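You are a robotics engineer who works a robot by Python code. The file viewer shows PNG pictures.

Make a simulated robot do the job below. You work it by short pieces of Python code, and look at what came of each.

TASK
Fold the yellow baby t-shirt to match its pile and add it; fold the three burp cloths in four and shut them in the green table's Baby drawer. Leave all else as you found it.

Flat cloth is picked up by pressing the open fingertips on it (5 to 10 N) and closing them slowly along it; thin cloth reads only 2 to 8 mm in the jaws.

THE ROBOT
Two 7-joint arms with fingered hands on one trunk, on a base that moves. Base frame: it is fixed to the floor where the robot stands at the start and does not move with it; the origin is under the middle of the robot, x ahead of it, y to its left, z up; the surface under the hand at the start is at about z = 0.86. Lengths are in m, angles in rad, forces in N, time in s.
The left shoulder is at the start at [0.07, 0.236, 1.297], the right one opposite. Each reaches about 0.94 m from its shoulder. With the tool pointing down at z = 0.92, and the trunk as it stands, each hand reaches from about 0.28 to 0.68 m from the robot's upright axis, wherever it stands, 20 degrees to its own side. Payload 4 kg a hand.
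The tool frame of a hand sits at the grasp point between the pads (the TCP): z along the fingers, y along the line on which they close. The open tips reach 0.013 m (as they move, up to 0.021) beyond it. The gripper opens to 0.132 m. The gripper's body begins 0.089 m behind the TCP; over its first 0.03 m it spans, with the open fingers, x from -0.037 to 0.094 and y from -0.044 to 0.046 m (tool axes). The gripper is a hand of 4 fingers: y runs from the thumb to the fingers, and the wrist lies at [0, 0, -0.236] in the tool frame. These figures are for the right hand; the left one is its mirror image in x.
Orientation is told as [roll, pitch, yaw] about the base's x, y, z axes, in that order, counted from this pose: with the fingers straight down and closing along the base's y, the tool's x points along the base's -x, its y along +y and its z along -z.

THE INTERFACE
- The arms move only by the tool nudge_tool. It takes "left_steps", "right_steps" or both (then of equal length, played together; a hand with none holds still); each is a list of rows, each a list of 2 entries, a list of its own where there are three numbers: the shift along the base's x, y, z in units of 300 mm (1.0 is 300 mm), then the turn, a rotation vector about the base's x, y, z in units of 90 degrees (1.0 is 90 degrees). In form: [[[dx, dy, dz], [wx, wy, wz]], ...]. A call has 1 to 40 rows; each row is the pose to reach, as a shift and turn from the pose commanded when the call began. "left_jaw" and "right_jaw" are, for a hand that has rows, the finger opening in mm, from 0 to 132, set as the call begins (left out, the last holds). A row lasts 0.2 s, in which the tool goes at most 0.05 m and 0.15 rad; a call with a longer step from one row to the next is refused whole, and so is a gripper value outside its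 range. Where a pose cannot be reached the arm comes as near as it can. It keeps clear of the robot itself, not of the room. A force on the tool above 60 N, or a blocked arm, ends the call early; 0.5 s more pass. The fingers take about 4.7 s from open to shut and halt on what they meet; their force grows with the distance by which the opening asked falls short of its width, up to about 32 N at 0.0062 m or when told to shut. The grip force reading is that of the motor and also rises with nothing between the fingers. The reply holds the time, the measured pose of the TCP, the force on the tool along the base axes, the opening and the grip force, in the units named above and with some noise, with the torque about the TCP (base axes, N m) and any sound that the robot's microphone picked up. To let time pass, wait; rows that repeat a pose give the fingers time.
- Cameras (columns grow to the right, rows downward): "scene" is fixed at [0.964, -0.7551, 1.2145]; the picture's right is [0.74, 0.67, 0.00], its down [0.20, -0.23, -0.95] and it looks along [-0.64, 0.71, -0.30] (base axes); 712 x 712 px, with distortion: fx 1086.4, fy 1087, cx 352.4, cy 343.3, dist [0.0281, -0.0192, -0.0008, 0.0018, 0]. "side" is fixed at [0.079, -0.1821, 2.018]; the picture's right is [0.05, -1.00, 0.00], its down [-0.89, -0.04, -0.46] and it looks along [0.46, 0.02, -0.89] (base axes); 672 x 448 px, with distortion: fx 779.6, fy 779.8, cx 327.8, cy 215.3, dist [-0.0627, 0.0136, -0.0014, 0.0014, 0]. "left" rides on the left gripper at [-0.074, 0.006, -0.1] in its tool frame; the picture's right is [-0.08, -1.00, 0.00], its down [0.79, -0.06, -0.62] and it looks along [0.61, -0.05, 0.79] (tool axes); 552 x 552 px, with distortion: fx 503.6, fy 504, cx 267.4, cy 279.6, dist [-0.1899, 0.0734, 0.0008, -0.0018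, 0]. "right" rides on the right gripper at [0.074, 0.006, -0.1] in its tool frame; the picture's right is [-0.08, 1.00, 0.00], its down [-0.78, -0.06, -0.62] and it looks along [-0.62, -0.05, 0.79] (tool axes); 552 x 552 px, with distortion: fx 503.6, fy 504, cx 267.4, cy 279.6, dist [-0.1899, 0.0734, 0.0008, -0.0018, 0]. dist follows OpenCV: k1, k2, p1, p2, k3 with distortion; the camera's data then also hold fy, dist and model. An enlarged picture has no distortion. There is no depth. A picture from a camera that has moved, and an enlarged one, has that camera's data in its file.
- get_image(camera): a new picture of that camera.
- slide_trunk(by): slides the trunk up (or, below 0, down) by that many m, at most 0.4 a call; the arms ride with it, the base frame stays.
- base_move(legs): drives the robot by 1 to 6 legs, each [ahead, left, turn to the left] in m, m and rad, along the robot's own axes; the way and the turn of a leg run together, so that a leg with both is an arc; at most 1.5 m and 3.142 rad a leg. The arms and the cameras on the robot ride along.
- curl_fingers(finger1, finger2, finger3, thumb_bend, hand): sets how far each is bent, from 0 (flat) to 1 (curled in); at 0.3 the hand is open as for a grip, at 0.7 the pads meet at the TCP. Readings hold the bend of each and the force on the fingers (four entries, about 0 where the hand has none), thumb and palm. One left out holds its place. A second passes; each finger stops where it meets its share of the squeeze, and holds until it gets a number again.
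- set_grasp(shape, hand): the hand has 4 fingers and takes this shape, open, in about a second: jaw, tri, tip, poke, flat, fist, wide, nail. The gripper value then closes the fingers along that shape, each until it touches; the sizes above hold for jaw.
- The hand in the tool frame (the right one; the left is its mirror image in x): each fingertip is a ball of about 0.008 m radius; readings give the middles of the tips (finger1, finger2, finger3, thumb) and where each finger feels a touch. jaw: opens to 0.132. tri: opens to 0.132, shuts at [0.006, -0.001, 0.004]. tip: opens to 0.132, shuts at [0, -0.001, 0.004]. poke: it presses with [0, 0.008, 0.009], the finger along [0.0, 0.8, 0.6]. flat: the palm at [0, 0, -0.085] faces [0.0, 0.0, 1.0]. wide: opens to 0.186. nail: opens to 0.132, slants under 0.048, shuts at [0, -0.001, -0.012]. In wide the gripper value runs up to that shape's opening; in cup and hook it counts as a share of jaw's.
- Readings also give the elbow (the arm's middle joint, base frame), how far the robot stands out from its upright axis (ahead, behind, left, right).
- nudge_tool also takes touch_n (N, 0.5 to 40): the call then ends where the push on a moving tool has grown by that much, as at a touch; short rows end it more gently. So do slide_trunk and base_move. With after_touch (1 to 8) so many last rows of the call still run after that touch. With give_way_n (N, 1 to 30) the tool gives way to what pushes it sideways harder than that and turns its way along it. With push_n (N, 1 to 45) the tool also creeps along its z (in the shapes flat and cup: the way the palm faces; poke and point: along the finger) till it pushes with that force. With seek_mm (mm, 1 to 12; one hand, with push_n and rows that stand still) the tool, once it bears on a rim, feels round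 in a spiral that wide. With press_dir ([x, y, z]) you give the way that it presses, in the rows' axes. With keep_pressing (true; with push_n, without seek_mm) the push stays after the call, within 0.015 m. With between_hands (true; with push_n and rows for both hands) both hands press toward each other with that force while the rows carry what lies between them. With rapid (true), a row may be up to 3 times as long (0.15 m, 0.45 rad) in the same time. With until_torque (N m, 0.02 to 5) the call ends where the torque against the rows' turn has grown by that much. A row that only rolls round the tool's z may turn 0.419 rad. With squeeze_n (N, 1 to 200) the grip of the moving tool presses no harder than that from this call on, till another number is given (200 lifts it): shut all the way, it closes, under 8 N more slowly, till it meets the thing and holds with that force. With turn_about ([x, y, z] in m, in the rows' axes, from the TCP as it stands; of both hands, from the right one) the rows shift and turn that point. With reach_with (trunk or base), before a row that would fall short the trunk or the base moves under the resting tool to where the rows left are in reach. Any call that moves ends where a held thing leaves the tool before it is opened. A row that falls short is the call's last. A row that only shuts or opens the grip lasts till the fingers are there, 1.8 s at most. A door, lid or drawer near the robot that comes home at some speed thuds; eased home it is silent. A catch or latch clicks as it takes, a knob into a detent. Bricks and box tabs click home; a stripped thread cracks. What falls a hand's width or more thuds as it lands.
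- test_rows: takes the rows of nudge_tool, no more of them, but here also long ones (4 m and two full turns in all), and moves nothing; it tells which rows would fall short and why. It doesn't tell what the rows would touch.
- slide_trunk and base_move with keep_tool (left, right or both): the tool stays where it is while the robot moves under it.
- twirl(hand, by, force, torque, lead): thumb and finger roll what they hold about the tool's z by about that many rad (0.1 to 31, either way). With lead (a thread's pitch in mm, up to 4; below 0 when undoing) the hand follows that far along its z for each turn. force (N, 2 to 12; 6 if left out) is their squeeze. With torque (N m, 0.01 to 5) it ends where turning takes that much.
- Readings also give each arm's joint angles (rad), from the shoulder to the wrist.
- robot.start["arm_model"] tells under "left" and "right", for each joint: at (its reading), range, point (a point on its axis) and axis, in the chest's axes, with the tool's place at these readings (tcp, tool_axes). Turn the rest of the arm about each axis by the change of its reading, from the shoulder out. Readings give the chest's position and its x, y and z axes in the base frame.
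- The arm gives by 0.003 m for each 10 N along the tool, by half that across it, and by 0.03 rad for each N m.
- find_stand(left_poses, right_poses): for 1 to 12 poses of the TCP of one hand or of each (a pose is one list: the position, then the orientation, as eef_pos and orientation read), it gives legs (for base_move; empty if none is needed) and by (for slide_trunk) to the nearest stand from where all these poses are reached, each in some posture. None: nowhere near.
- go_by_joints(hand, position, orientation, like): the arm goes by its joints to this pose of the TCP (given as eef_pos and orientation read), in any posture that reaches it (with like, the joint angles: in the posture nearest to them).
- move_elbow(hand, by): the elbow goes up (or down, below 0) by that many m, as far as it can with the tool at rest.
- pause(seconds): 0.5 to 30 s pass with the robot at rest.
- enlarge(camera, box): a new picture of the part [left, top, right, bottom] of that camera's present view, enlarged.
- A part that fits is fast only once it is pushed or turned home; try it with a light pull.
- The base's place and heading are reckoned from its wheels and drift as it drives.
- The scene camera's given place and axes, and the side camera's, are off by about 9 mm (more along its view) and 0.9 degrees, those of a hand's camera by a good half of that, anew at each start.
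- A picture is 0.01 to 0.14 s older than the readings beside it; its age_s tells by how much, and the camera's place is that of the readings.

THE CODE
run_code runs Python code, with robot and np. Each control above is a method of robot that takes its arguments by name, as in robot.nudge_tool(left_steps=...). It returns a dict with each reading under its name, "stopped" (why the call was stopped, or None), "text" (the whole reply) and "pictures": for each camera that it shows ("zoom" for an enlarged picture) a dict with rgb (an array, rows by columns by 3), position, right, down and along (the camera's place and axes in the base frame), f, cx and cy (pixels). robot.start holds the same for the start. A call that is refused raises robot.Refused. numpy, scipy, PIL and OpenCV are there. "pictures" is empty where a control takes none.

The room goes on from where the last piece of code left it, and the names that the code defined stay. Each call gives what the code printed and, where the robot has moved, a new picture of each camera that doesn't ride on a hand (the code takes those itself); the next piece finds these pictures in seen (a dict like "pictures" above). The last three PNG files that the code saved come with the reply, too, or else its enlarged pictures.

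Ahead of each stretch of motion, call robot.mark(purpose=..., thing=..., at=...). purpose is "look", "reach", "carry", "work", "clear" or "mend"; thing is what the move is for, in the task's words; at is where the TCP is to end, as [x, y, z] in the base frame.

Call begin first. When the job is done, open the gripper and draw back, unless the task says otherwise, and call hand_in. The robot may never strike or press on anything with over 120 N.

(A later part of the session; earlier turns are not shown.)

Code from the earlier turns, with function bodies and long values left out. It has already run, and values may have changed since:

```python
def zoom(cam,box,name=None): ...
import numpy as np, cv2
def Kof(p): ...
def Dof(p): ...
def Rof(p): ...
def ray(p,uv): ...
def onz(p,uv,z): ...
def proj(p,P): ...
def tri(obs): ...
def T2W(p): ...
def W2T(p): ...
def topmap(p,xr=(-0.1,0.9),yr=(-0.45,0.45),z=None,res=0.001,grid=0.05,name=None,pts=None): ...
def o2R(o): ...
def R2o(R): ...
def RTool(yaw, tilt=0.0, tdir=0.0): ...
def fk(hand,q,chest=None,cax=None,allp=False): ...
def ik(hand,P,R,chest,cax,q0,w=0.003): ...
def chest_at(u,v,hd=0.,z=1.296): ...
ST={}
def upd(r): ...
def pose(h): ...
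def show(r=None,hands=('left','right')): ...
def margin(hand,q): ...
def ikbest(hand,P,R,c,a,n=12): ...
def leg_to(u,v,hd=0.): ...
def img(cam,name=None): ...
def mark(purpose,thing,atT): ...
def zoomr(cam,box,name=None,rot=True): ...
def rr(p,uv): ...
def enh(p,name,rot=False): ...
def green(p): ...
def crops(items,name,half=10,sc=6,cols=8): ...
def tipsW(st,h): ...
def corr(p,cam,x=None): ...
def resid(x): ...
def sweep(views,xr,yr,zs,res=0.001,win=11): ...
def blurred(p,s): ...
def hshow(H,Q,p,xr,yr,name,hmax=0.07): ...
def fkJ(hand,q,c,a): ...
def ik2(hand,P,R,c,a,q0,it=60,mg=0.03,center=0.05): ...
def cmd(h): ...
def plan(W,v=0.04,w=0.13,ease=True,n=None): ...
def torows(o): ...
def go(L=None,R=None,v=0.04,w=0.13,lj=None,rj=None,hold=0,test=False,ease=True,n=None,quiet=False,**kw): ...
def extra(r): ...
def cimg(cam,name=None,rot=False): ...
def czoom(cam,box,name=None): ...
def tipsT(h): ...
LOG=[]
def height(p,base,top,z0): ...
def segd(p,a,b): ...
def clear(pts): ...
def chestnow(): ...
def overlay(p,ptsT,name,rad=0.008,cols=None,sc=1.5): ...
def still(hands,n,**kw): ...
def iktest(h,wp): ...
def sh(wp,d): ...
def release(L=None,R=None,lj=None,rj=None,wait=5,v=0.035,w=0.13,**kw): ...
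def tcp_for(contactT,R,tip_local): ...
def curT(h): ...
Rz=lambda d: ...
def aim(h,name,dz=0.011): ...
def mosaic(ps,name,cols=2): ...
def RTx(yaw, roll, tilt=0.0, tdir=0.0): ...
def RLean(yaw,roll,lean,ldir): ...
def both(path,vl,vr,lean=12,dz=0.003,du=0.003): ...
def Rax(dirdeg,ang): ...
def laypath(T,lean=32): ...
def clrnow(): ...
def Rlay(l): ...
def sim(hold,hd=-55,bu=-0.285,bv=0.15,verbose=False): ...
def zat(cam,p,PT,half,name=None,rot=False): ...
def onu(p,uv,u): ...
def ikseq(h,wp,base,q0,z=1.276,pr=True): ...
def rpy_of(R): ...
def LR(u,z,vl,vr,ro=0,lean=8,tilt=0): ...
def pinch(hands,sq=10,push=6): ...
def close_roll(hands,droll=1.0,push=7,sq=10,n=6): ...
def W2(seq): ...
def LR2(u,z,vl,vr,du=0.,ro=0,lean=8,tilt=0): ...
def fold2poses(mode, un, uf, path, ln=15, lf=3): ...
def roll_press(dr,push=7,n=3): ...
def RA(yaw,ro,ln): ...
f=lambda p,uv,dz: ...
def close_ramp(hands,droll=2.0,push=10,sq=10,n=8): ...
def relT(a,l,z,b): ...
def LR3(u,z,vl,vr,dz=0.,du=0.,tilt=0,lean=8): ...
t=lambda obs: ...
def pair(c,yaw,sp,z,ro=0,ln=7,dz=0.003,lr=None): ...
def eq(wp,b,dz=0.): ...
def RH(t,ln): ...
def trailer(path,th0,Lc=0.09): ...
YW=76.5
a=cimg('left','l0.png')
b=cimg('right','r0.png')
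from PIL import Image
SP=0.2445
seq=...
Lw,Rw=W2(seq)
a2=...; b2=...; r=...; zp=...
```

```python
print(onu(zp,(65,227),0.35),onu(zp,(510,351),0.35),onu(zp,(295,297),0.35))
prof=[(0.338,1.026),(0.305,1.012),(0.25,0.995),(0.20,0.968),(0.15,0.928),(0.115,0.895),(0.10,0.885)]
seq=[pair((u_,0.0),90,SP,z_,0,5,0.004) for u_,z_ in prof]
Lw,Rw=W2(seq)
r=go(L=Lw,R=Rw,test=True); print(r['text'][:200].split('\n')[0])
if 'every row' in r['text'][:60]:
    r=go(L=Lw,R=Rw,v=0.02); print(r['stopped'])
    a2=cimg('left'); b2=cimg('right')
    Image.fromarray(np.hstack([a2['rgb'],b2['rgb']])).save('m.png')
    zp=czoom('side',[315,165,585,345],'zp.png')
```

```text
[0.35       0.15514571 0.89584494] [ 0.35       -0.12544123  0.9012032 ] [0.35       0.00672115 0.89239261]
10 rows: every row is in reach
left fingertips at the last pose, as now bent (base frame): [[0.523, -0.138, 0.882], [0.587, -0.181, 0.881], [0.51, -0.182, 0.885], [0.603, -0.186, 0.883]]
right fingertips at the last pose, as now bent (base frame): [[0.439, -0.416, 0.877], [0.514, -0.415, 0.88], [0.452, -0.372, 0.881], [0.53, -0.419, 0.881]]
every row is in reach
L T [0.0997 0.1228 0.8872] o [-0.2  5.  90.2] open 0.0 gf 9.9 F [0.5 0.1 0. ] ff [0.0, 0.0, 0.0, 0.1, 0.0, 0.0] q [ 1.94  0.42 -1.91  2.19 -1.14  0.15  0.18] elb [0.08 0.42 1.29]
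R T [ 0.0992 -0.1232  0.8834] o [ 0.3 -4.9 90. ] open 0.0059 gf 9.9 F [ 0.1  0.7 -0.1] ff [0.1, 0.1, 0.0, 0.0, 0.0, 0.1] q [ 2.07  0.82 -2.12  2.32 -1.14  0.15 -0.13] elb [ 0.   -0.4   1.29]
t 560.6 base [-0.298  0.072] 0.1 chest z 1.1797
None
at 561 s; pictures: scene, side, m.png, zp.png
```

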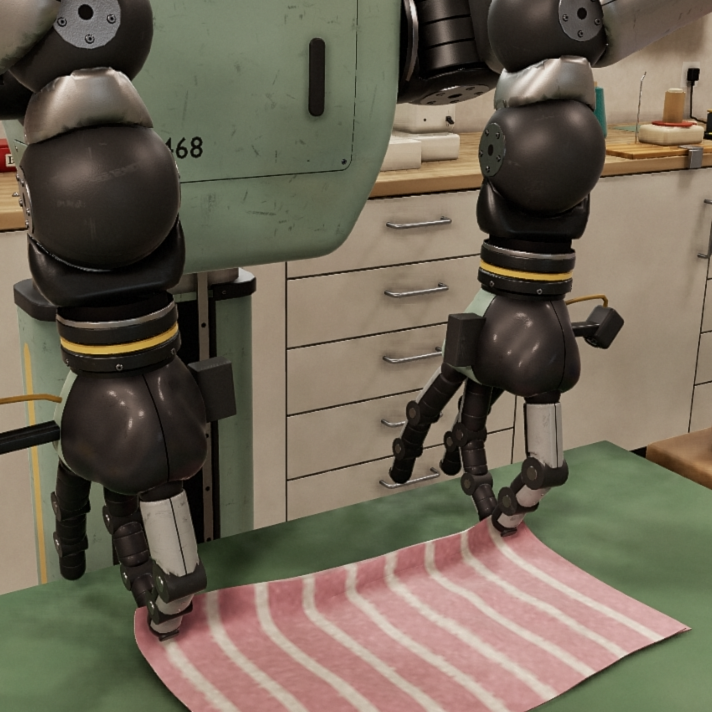

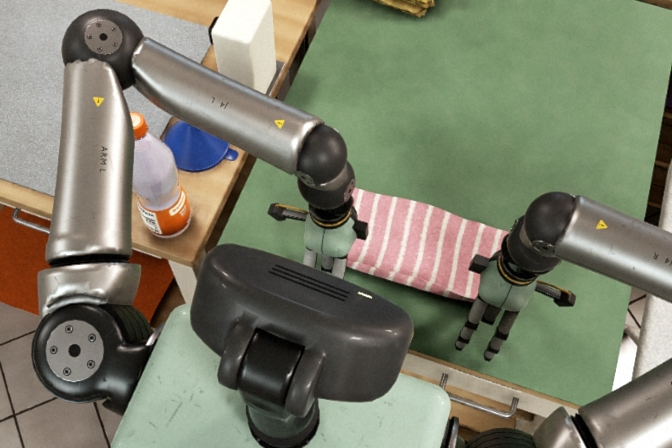

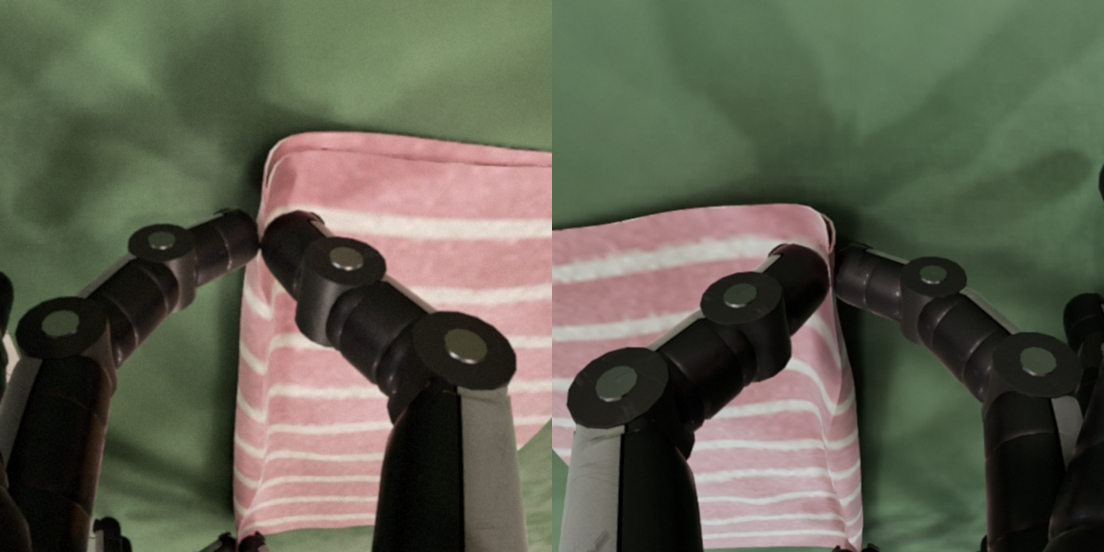

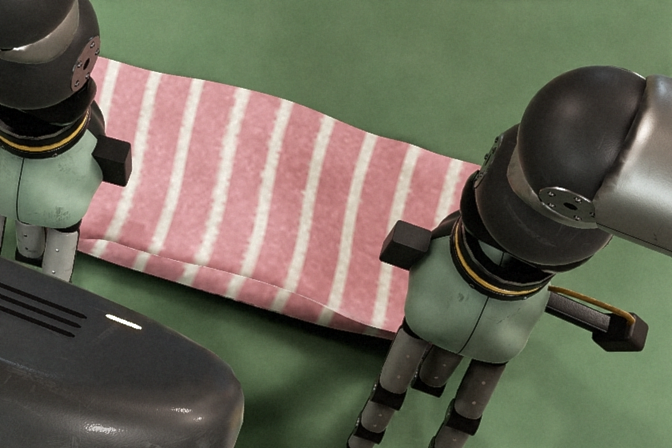

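```python
for uv in [(112,62),(286,101),(456,162),(262,190),(243,272)]: print(uv,f(zp,uv,0.003))
print('FL scene',f(seen['scene'],(690,629),0.002))
mark('reach','pink burp cloth',[0.225,0.0,0.91])
seq=[pair((0.092,0.0),90,SP,0.90,0,5,0.004),pair((0.105,0.0),84,SP-0.01,0.93,0,5,0.004),pair((0.145,0.003),45,0.18,0.935,0,6,0.004),pair((0.163,0.005),0,0.125,0.915,0,6.5,0.004)]
Lw,Rw=W2(seq)
r=go(L=Lw,R=Rw,test=True); print(r['text'][:200].split('\n')[0])
```

```text
(112, 62) [0.243 0.134]
(286, 101) [0.254 0.012]
(456, 162) [ 0.247 -0.109]
(262, 190) [0.184 0.009]
(243, 272) [0.122 0.004]
FL scene [0.248 0.141]
15 rows: every row is in reach
left fingertips at the last pose, as now bent (base frame): [[0.721, -0.263, 0.911], [0.678, -0.327, 0.911], [0.677, -0.249, 0.916], [0.673, -0.343, 0.913]]
right fingertips at the last pose, as now bent (base frame): [[0.559, -0.213, 0.906], [0.561, -0.288, 0.91], [0.603, -0.226, 0.911], [0.556, -0.304, 0.911]]
every row is in reach
at 561 s; pictures: scene, side
```

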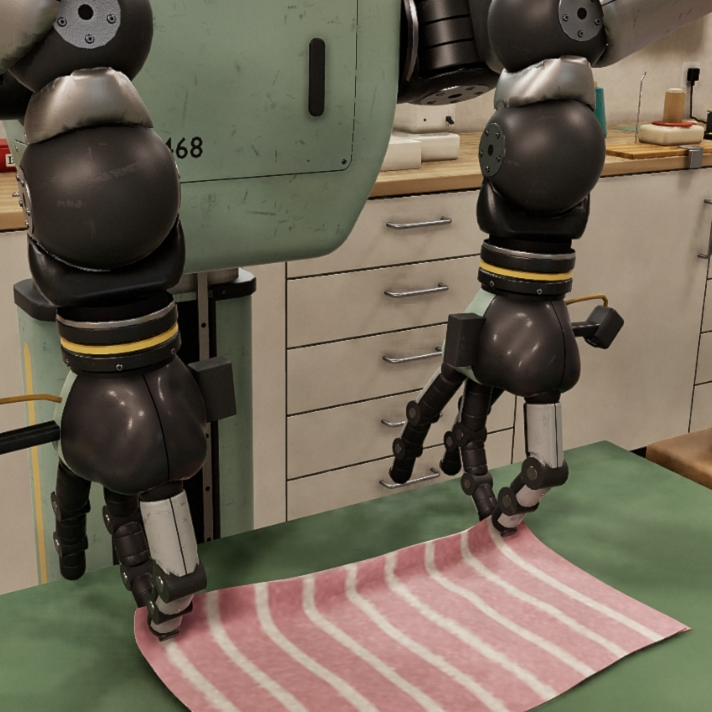

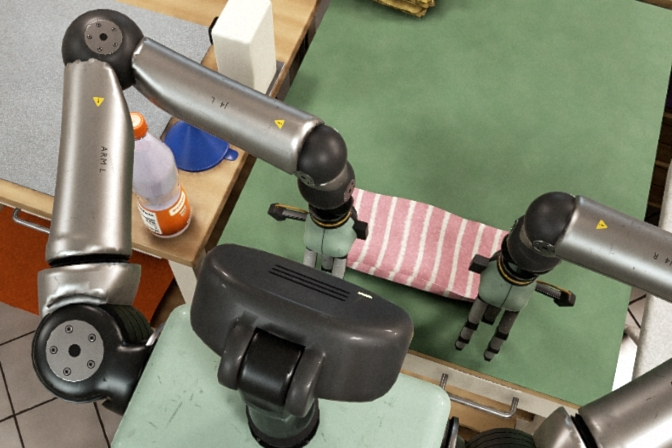

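```python
seq=[pair((0.09,0.0),90,SP,0.90,0,5,0.004),pair((0.105,0.0),84,SP-0.01,0.93,0,5,0.004),pair((0.148,0.003),45,0.18,0.935,0,6,0.004),pair((0.17,0.005),0,0.128,0.912,0,6.5,0.004)]
Lw,Rw=W2(seq)
r=release(L=Lw,R=Rw,lj=30,rj=30,wait=4); print(r['stopped'])
pl=aim('left','l.png',dz=0.008); pr=aim('right','r.png',dz=0.008)
z2=czoom('scene',[100,300,712,712],'z2.png')
```

```text
L T [0.2347 0.0045 0.9135] o [ 0.2  6.5 -0.1] open 0.032 gf 0.1 F [ 0.2  0.4 -0.2] ff [0.1, 0.1, 0.0, 0.0, 0.0, 0.0] q [ 2.06 -0.16 -2.22  1.32 -0.98  0.75 -1.63] elb [0.08 0.22 1.32]
R T [0.1067 0.0054 0.9101] o [-0.3 -6.1  0. ] open 0.029 gf 0.1 F [-0.   0.5  0. ] ff [0.0, 0.0, 0.0, 0.1, 0.0, 0.0] q [ 2.04  0.36 -1.92  2.24 -1.2   0.14  1.85] elb [ 0.08 -0.26  1.32]
t 565.5 base [-0.298  0.072] 0.1 chest z 1.1789
left joints allow a turn about the tool's z of: [1.745, -4.887]
right joints allow a turn about the tool's z of: [1.047, -4.887]
None
at 566 s; pictures: scene, side, l.png, r.png, z2.png
```

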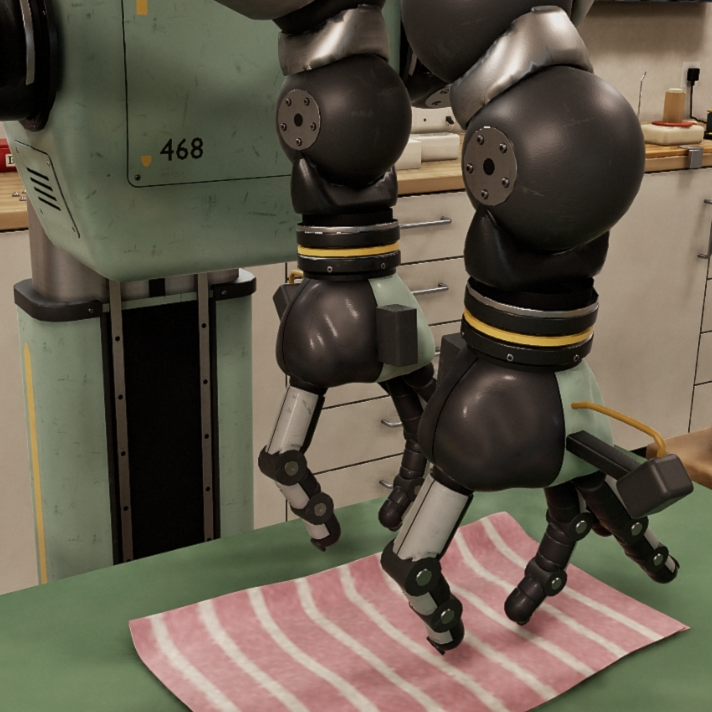

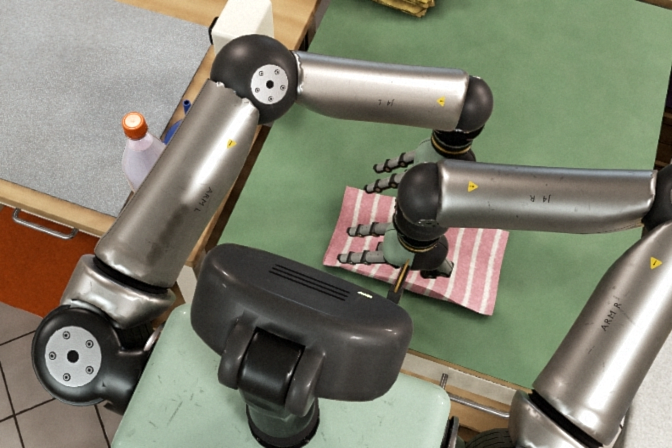

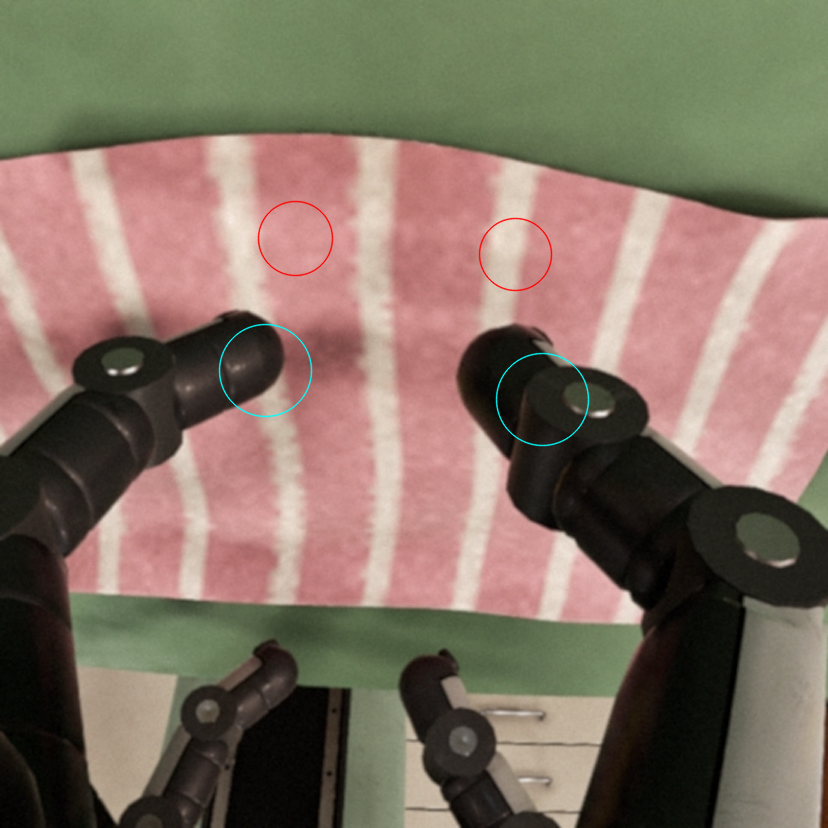

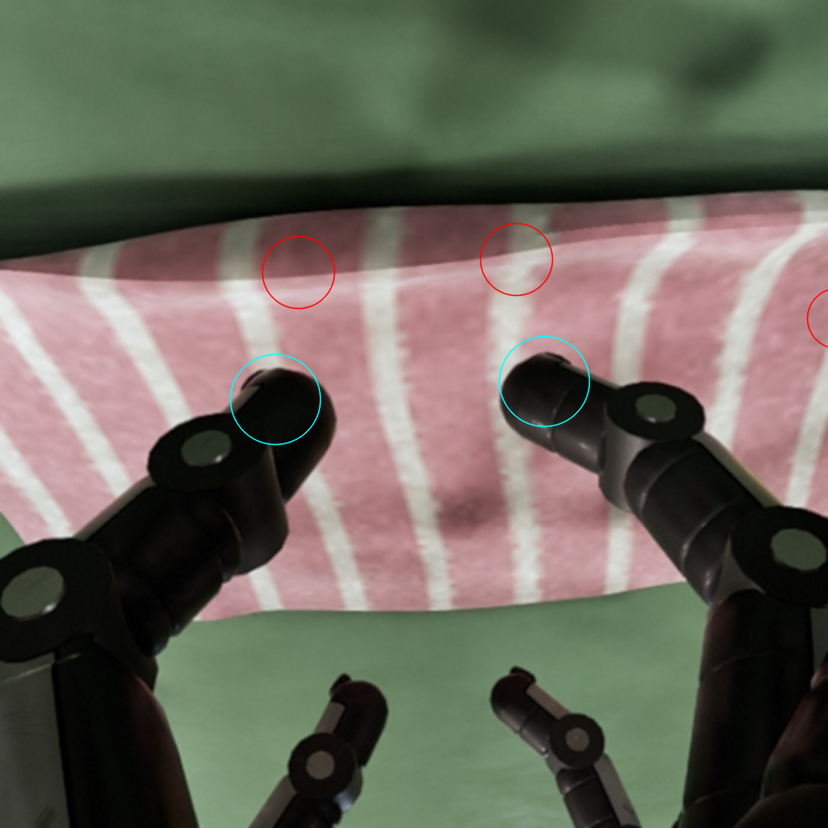

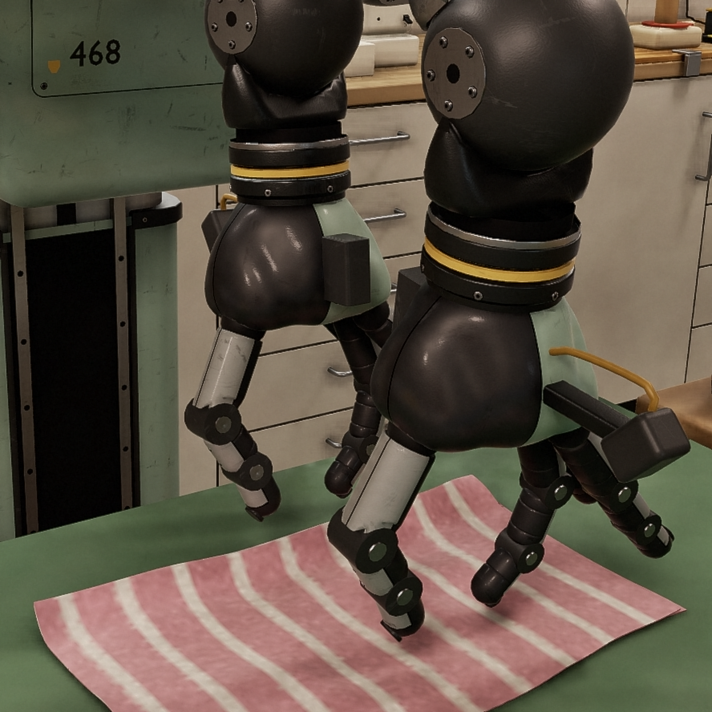

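```python
mark('work','pink burp cloth',[0.232,0.005,0.876])
Lw=[([0.233,0.005,0.895],RA(0,0,7)),([0.232,0.005,0.880],RA(0,0,7))]; Rw=[([0.116,-0.001,0.893],RA(0,0,-7)),([0.117,-0.0015,0.877],RA(0,0,-7))]
r=go(L=Lw,R=Rw,test=True,v=0.012); print(r['text'][:200].split('\n')[0])
if 'every row' in r['text'][:60]:
    r=go(L=Lw,R=Rw,v=0.012)
    r=still(['left','right'],4,push_n=10)
    a=cimg('left'); b=cimg('right')
    r=close_ramp(['left','right'],droll=1.0)
    a2=cimg('left'); b2=cimg('right')
    Image.fromarray(np.vstack([np.hstack([a['rgb'],b['rgb']]),np.hstack([a2['rgb'],b2['rgb']])])).save('m.png')
```

```text
5 rows: every row is in reach
left fingertips at the last pose, as now bent (base frame): [[0.735, -0.242, 0.888], [0.689, -0.31, 0.875], [0.692, -0.227, 0.895], [0.676, -0.356, 0.878]]
right fingertips at the last pose, as now bent (base frame): [[0.578, -0.2, 0.886], [0.579, -0.284, 0.872], [0.621, -0.213, 0.891], [0.565, -0.329, 0.873]]
every row is in reach
L T [0.2321 0.0042 0.8802] o [-0.1  6.8  0. ] open 0.032 gf 0.0 F [0.4 0.4 0.4] ff [0.0, 0.0, 0.0, 0.0, 0.0, 0.0] q [ 2.   -0.16 -2.23  1.32 -0.95  0.7  -1.62] elb [0.09 0.23 1.3 ]
R T [ 0.1169 -0.002   0.8771] o [ 0.2 -7.4 -0. ] open 0.029 gf 0.1 F [-0.1  0.5 -0.1] ff [0.0, 0.0, 0.1, 0.1, 0.0, 0.0] q [ 1.98  0.36 -1.98  2.22 -1.17  0.03  1.81] elb [ 0.08 -0.26  1.3 ]
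t 567.0 base [-0.298  0.072] 0.1 chest z 1.1791
L T [0.2309 0.0025 0.8745] o [-0.5  6.6 -0.1] open 0.0218 gf 2.9 F [ 0.5 -1.6  7. ] ff [0.0, 0.1, 0.0, 0.0, 5.9, 0.1] q [ 1.98 -0.16 -2.23  1.32 -0.94  0.68 -1.62] elb [0.09 0.22 1.3 ]
R T [ 0.1171 -0.0018  0.8727] o [-0.1 -7.4 -0. ] open 0.03 gf 0.1 F [-0.6 -0.3 10. ] ff [0.1, 1.0, 0.0, 0.1, 7.4, 0.1] q [ 1.97  0.35 -1.99  2.21 -1.17  0.02  1.81] elb [ 0.09 -0.26  1.3 ]
t 568.3 base [-0.299  0.072] 0.1 chest z 1.1792
left joints allow a turn about the tool's z of: [1.745, -4.887]
right joints allow a turn about the tool's z of: [1.222, -4.887]
L T [0.2309 0.0023 0.8748] o [ 0.5  7.2 -0.1] open 0.0059 gf 10.0 F [-1.1 -2.6 11.5] ff [0.1, 0.0, 0.1, 0.1, 10.2, 0.0] q [ 1.98 -0.18 -2.24  1.29 -0.95  0.71 -1.63] elb [0.09 0.22 1.3 ]
R T [ 0.1179 -0.004   0.8739] o [ 0.5 -7.4  0.1] open 0.0 gf 0.0 F [ 0.1 -4.1 12.2] ff [0.1, 0.1, 0.1, 0.0, 11.4, 0.0] q [ 1.97  0.37 -1.99  2.22 -1.16  0.02  1.79] elb [ 0.08 -0.26  1.3 ]
t 570.6 base [-0.299  0.072] 0.1 chest z 1.1791
at 571 s; pictures: scene, side, m.png
```

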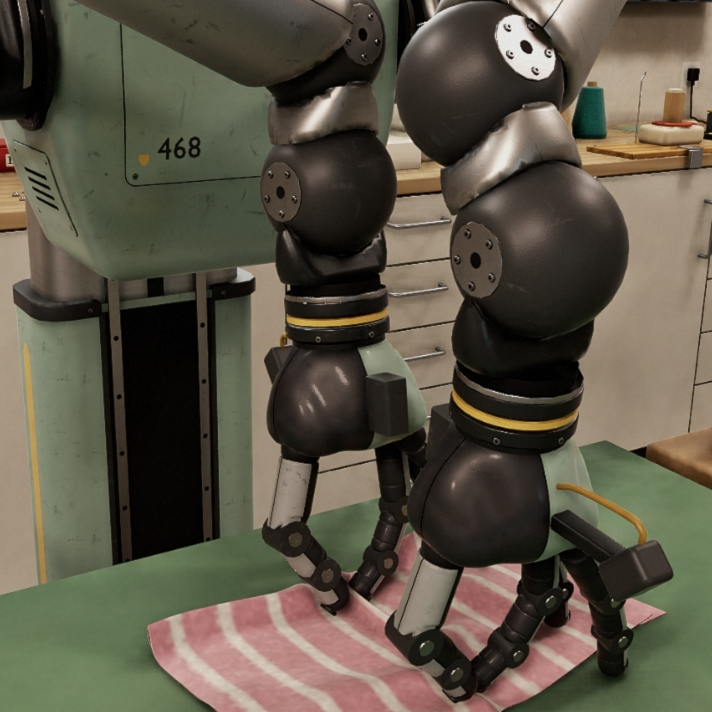

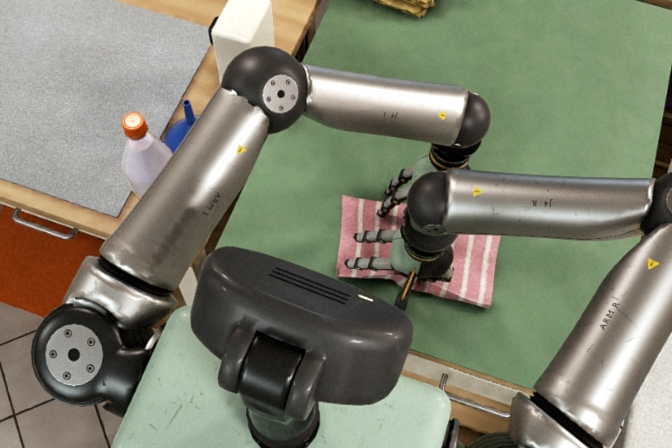

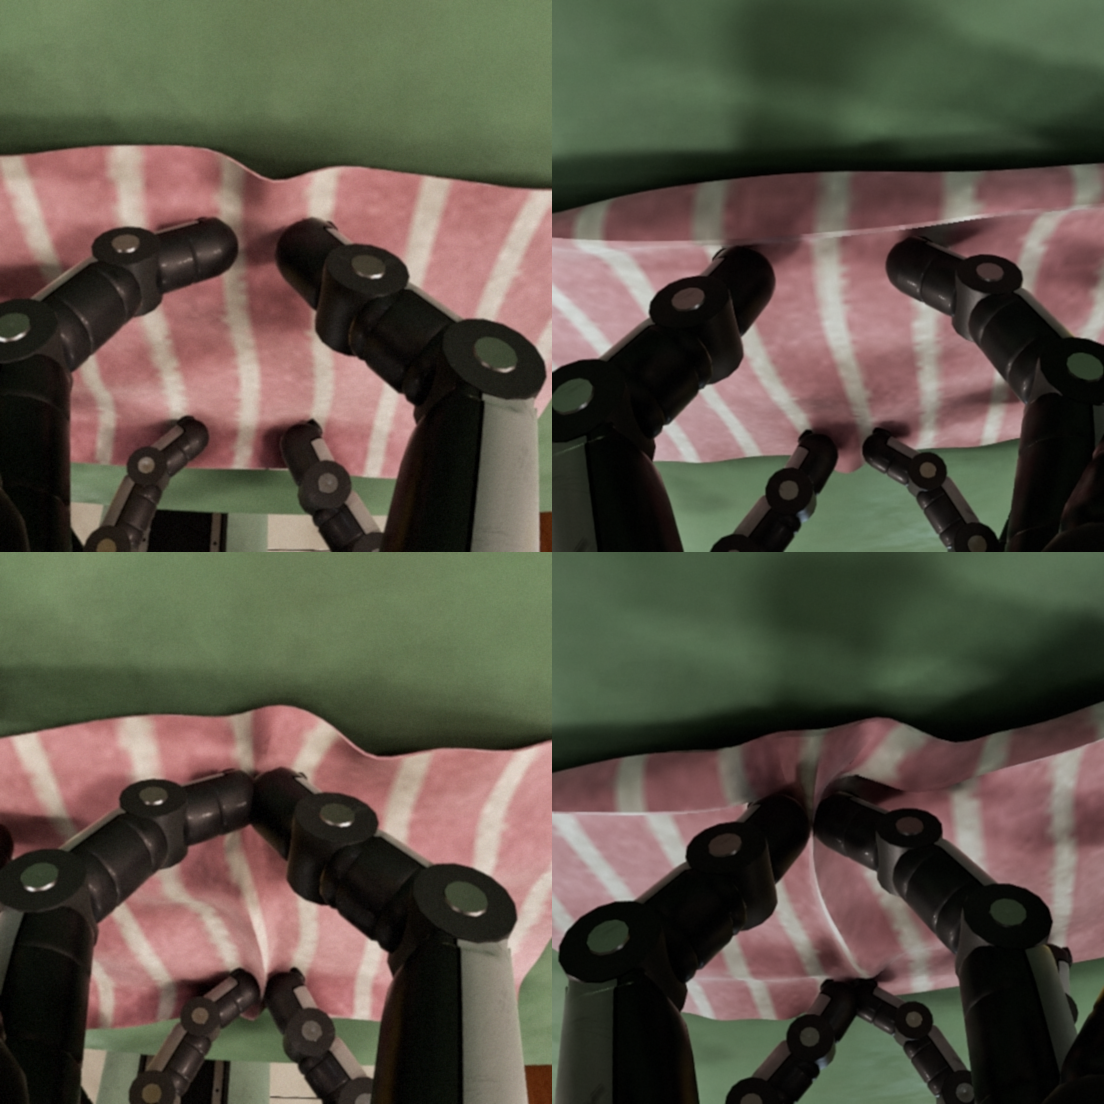

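```python
r=go(L=[([0.232,0.004,0.898],RA(0,0,7))],R=[([0.117,-0.002,0.896],RA(0,0,-7))],v=0.012)
a2=cimg('left'); b2=cimg('right')
Image.fromarray(np.hstack([a2['rgb'],b2['rgb']])).save('m.png')
z2=czoom('scene',[280,430,640,712],'z2.png')
print(LOG[-3][:1500])
```

```text
STOPPED: stopped in row 4 (left hand): the held thing left the tool; the commanded pose is now the measured one
L T [0.2318 0.0052 0.8969] o [0.4 7.  0.5] open 0.0 gf 10.4 F [ 0.  -0.1 -0.5] ff [0.0, 0.0, 0.1, 0.0, 0.0, 0.0] q [ 2.   -0.15 -2.18  1.3  -1.03  0.7  -1.66] elb [0.09 0.23 1.31]
R T [ 1.166e-01 -6.000e-04  8.952e-01] o [ 0.5 -7.   0.2] open 0.0 gf 4.2 F [ 0.4  0.7 -0.1] ff [0.0, 0.0, 0.0, 0.0, 0.1, 0.1] q [ 2.01  0.38 -1.95  2.23 -1.18  0.08  1.81] elb [ 0.08 -0.27  1.31]
t 572.1 base [-0.298  0.072] 0.1 chest z 1.1796
time_s: 568.3
left_eef_pos: [0.6819, -0.334, 0.8745]
left_orientation: [-0.009, 0.115, -0.293]
left_wrist_force: [0.0, -1.7, 7.0]
left_mean force: [0.73, -0.68, 4.92]
left_wrist_torque: [-0.24, 0.11, 0.0]
left_opening: 0.0218
left_finger_force: 2.9
left_shape: tip
left_bend: [0.13, 0.7, 0.09, 0.63]
left_finger forces: [0.0, 0.1, 0.0, 0.0, 5.9, 0.1]
left_fingertips: [[-0.0226, 0.0915, -0.0031], [0.0002, 0.0103, 0.002], [0.0225, 0.0942, -0.0055], [0.0004, -0.0167, 0.0006]]
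left_touch: [-, -, -, [-0.0062, -0.0176, 0.0118]]
left_joint angles: [1.984, -0.162, -2.229, 1.318, -0.942, 0.681, -1.618]
left_elbow: [0.6089, -0.08, 1.298]
right_eef_pos: [0.5716, -0.3054, 0.8727]
right_orientation: [-0.001, -0.129, -0.292]
right_wrist_force: [-0.7, -0.1, 10.0]
right_mean force: [-0.75, 0.02, 6.51]
right_wrist_torque: [-0.22, 0.11, -0.01]
right_opening: 0.03
right_finger_force: 0.1
right_shape: tip
right_bend: [0.0, 0.61, 0.01, 0.61]
right_finger forces: [0.1, 1.0, 0.0, 0.1, 7.4, 0.1]
right_fingertips: [[0.0239, 0.1034, -0.012], [0.0, 0.0237, 0.0046], [-0.0224, 0.1026, -0.0114], [0.0003, -0.0257, 0.0024]]
right_touch: [-, [0.0051, 0.0229, 0.0134], -, [0.0058, -0.0279, 0.0139]]
right_joint angles: [1.972, 0.354, -1.99, 2.21, -1.166, 0.017, 1.81]
right_elbow: [0.4679, -0.5419, 1.2991]
left joints allow a turn about the tool's z of: [1.745, -4.887]
right joints allow a turn about the tool's z of: [1.222, -4.887]
trunk travel left (down, up): [-0.659, 0.281]
robot x, y, heading: [0.1947, -0.115
at 572 s; pictures: scene, side, m.png, z2.png
```

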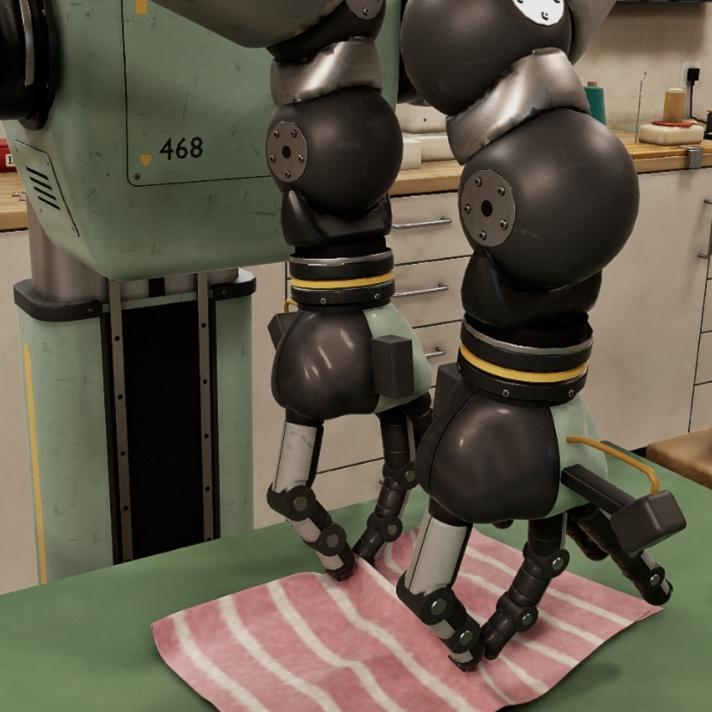

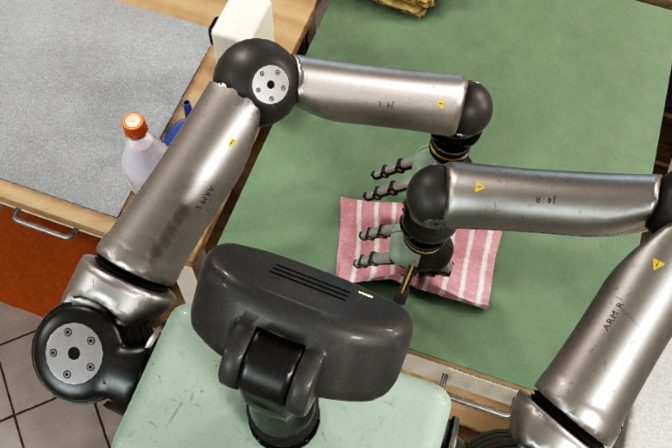

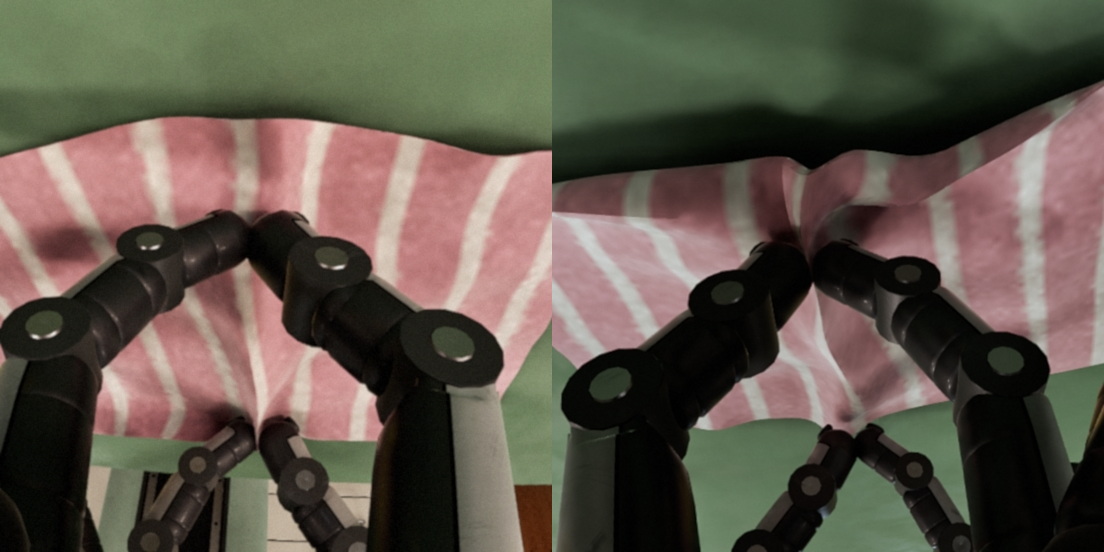

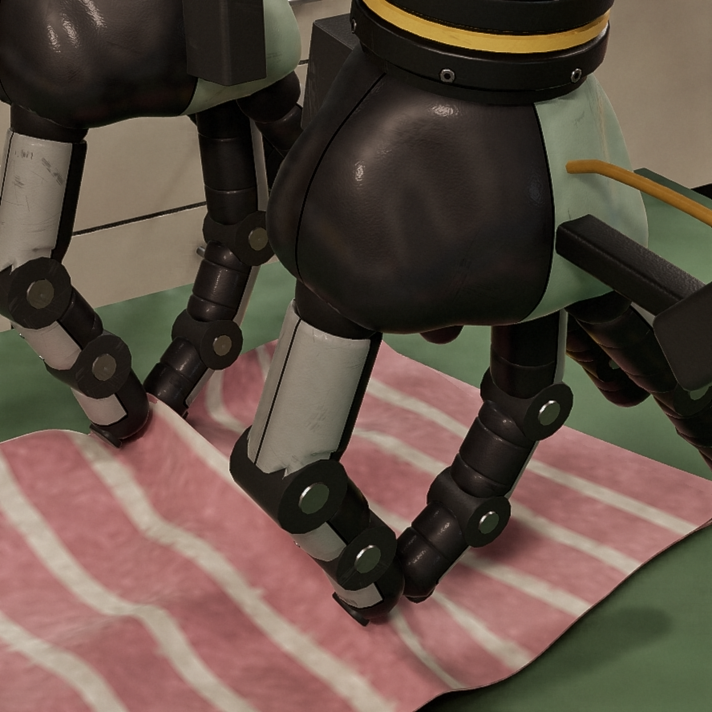

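```python
mark('mend','pink burp cloth',[0.232,0.005,0.876])
P=cimg('left'); print(f(P,(245,122),0.004),f(P,(250,200),0.006))
r=release(L=[([0.233,0.0045,0.881],RA(0,0,6))],lj=31,wait=5,v=0.008)
pl=aim('left','l.png',dz=0.01)
```

```text
[0.251 0.013] [0.226 0.01 ]
L T [0.2327 0.0043 0.8805] o [-0.1  6.  -0.1] open 0.0317 gf 0.2 F [0.5 0.3 0.4] ff [0.0, 0.1, 0.0, 0.1, 0.0, 0.0] q [ 1.98 -0.15 -2.18  1.32 -1.01  0.65 -1.65] elb [0.09 0.23 1.3 ]
t 574.9 base [-0.298  0.072] 0.1 chest z 1.1796
left joints allow a turn about the tool's z of: [1.745, -4.887]
at 575 s; pictures: scene, side, l.png
```

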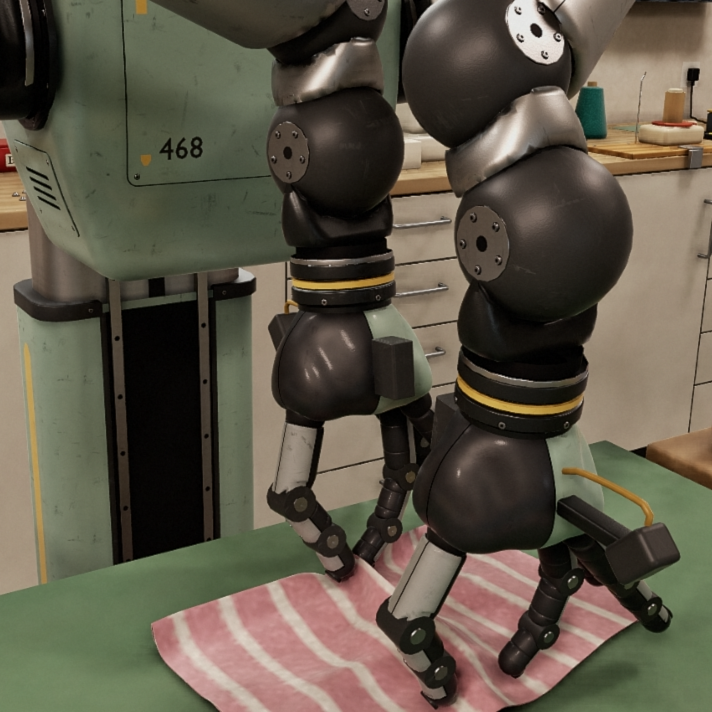

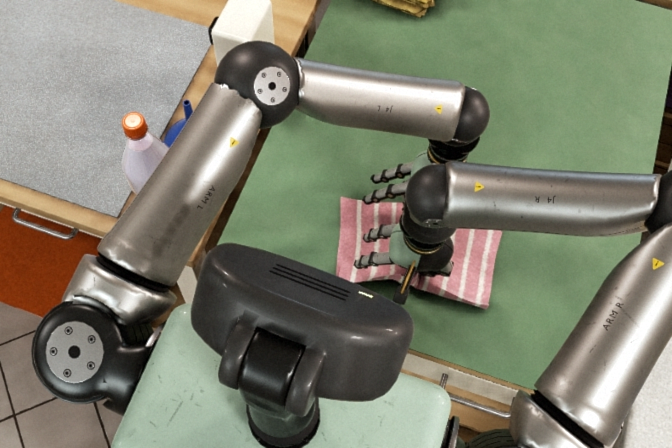

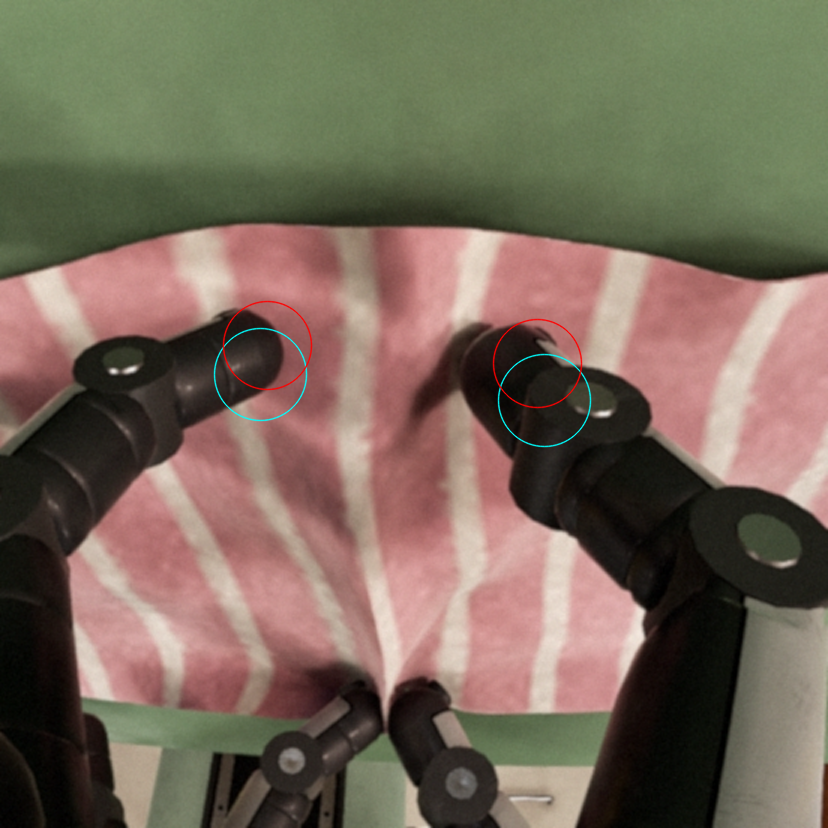

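```python
r=still(['left'],5,push_n=10,left_jaw=35.)
a=cimg('left')
if ST['left_opening']>0.03:
    r=close_ramp(['left'],droll=1.0,n=9)
a2=cimg('left'); b2=cimg('right')
Image.fromarray(np.hstack([a['rgb'],a2['rgb'],b2['rgb']])).save('m.png')
```

```text
L T [0.2323 0.0043 0.8768] o [-0.3  5.8 -0.1] open 0.0356 gf 0.1 F [-1.3  1.3 11.6] ff [0.0, 0.0, 0.0, 0.0, 0.0, 0.0] q [ 1.97 -0.15 -2.18  1.32 -1.    0.64 -1.65] elb [0.09 0.23 1.29]
t 576.1 base [-0.299  0.072] 0.1 chest z 1.1797
left joints allow a turn about the tool's z of: [1.745, -4.887]
L T [0.2322 0.0041 0.8772] o [ 0.8  5.8 -0. ] open 0.0089 gf 3.4 F [0.2 1.2 9.9] ff [0.0, 0.1, 0.1, 0.1, 0.0, 0.0] q [ 1.97 -0.17 -2.19  1.3  -1.02  0.65 -1.65] elb [0.09 0.22 1.3 ]
t 578.4 base [-0.298  0.072] 0.1 chest z 1.1796
at 579 s; pictures: scene, side, m.png
```

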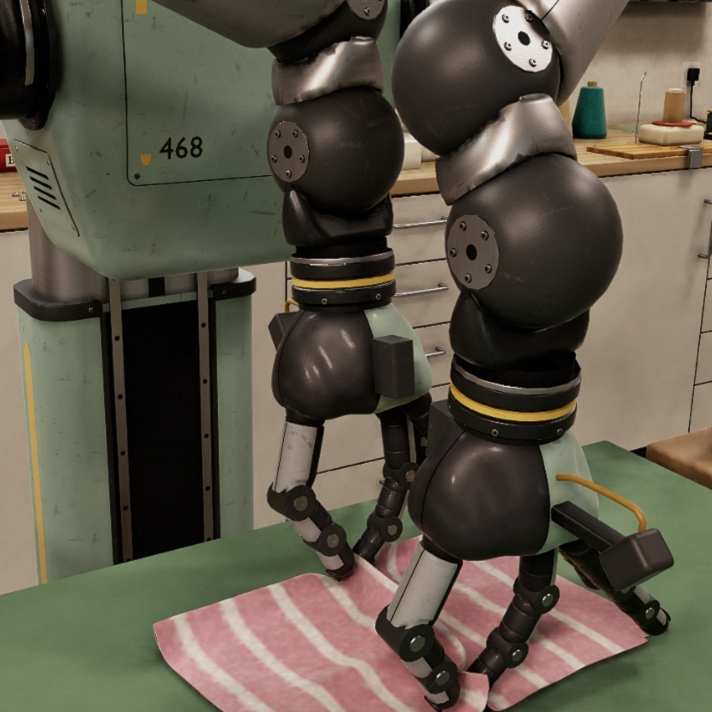

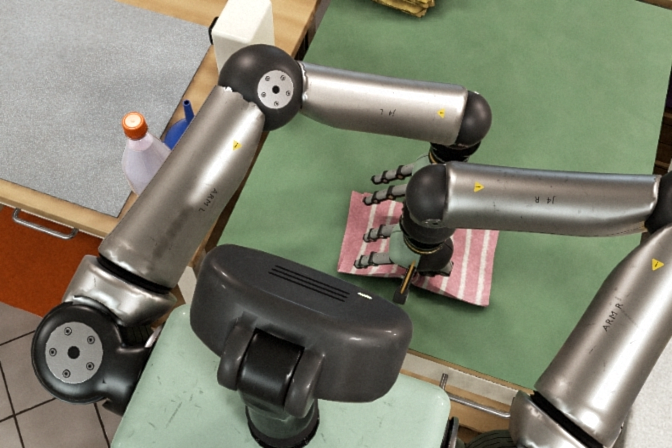

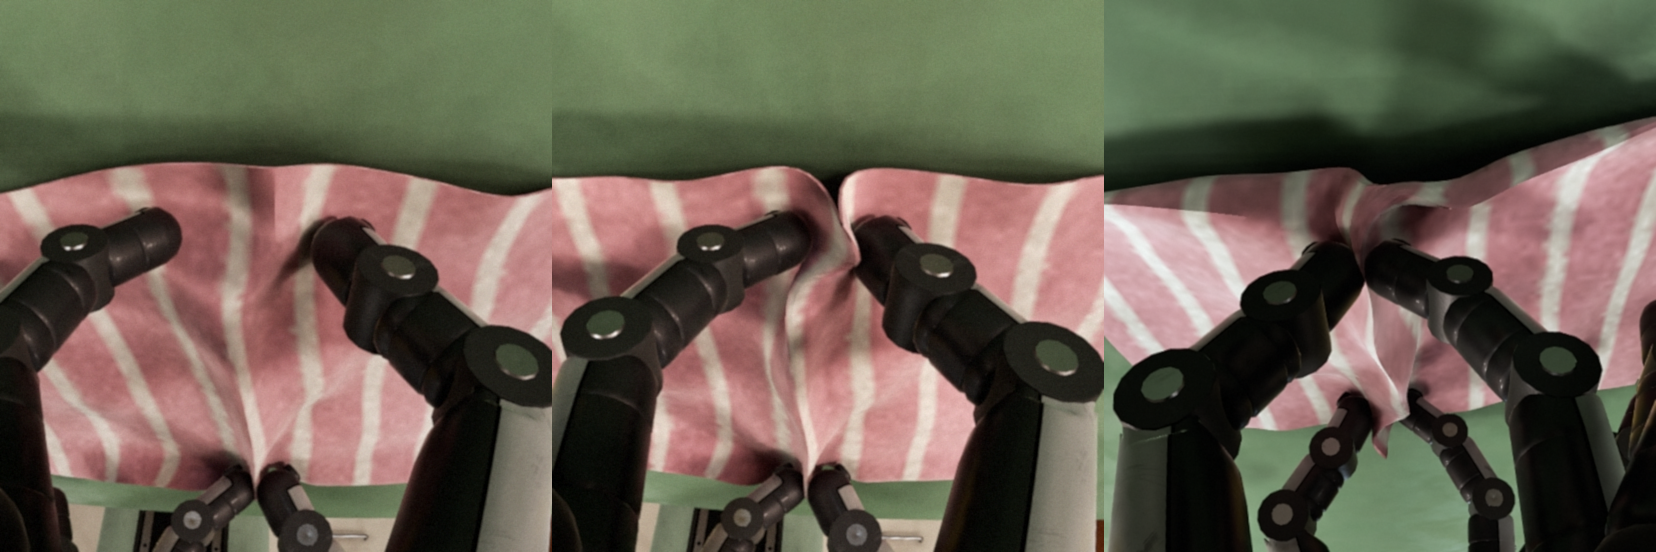

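```python
mark('work','pink burp cloth',[0.232,0.004,1.02])
r=release(L=[([0.2325,0.004,0.92],RA(0,0,6.5))],R=[([0.117,-0.001,0.917],RA(0,0,-7))],lj=0,rj=0,wait=2,v=0.012,squeeze_n=12)
a2=cimg('left'); b2=cimg('right')
Image.fromarray(np.hstack([a2['rgb'],b2['rgb']])).save('m.png')
z2=czoom('scene',[280,430,640,712],'z2.png')
```

```text
L T [0.2325 0.0049 0.9186] o [ 0.1  6.5 -0.2] open 0.0063 gf 11.9 F [0.5 0.5 0. ] ff [0.0, 0.1, 0.0, 0.0, 0.0, 0.0] q [ 2.04 -0.14 -2.16  1.31 -1.05  0.72 -1.67] elb [0.08 0.23 1.32]
R T [ 0.1174 -0.0016  0.917 ] o [ 0.4 -6.9  0.2] open 0.0 gf 5.5 F [ 0.2  0.5 -0.2] ff [0.0, 0.0, 0.0, 0.0, 0.1, 0.0] q [ 2.05  0.39 -1.92  2.23 -1.2   0.14  1.8 ] elb [ 0.07 -0.27  1.32]
t 581.0 base [-0.298  0.072] 0.1 chest z 1.1795
left joints allow a turn about the tool's z of: [1.745, -4.887]
right joints allow a turn about the tool's z of: [1.222, -4.887]
at 581 s; pictures: scene, side, m.png, z2.png
```

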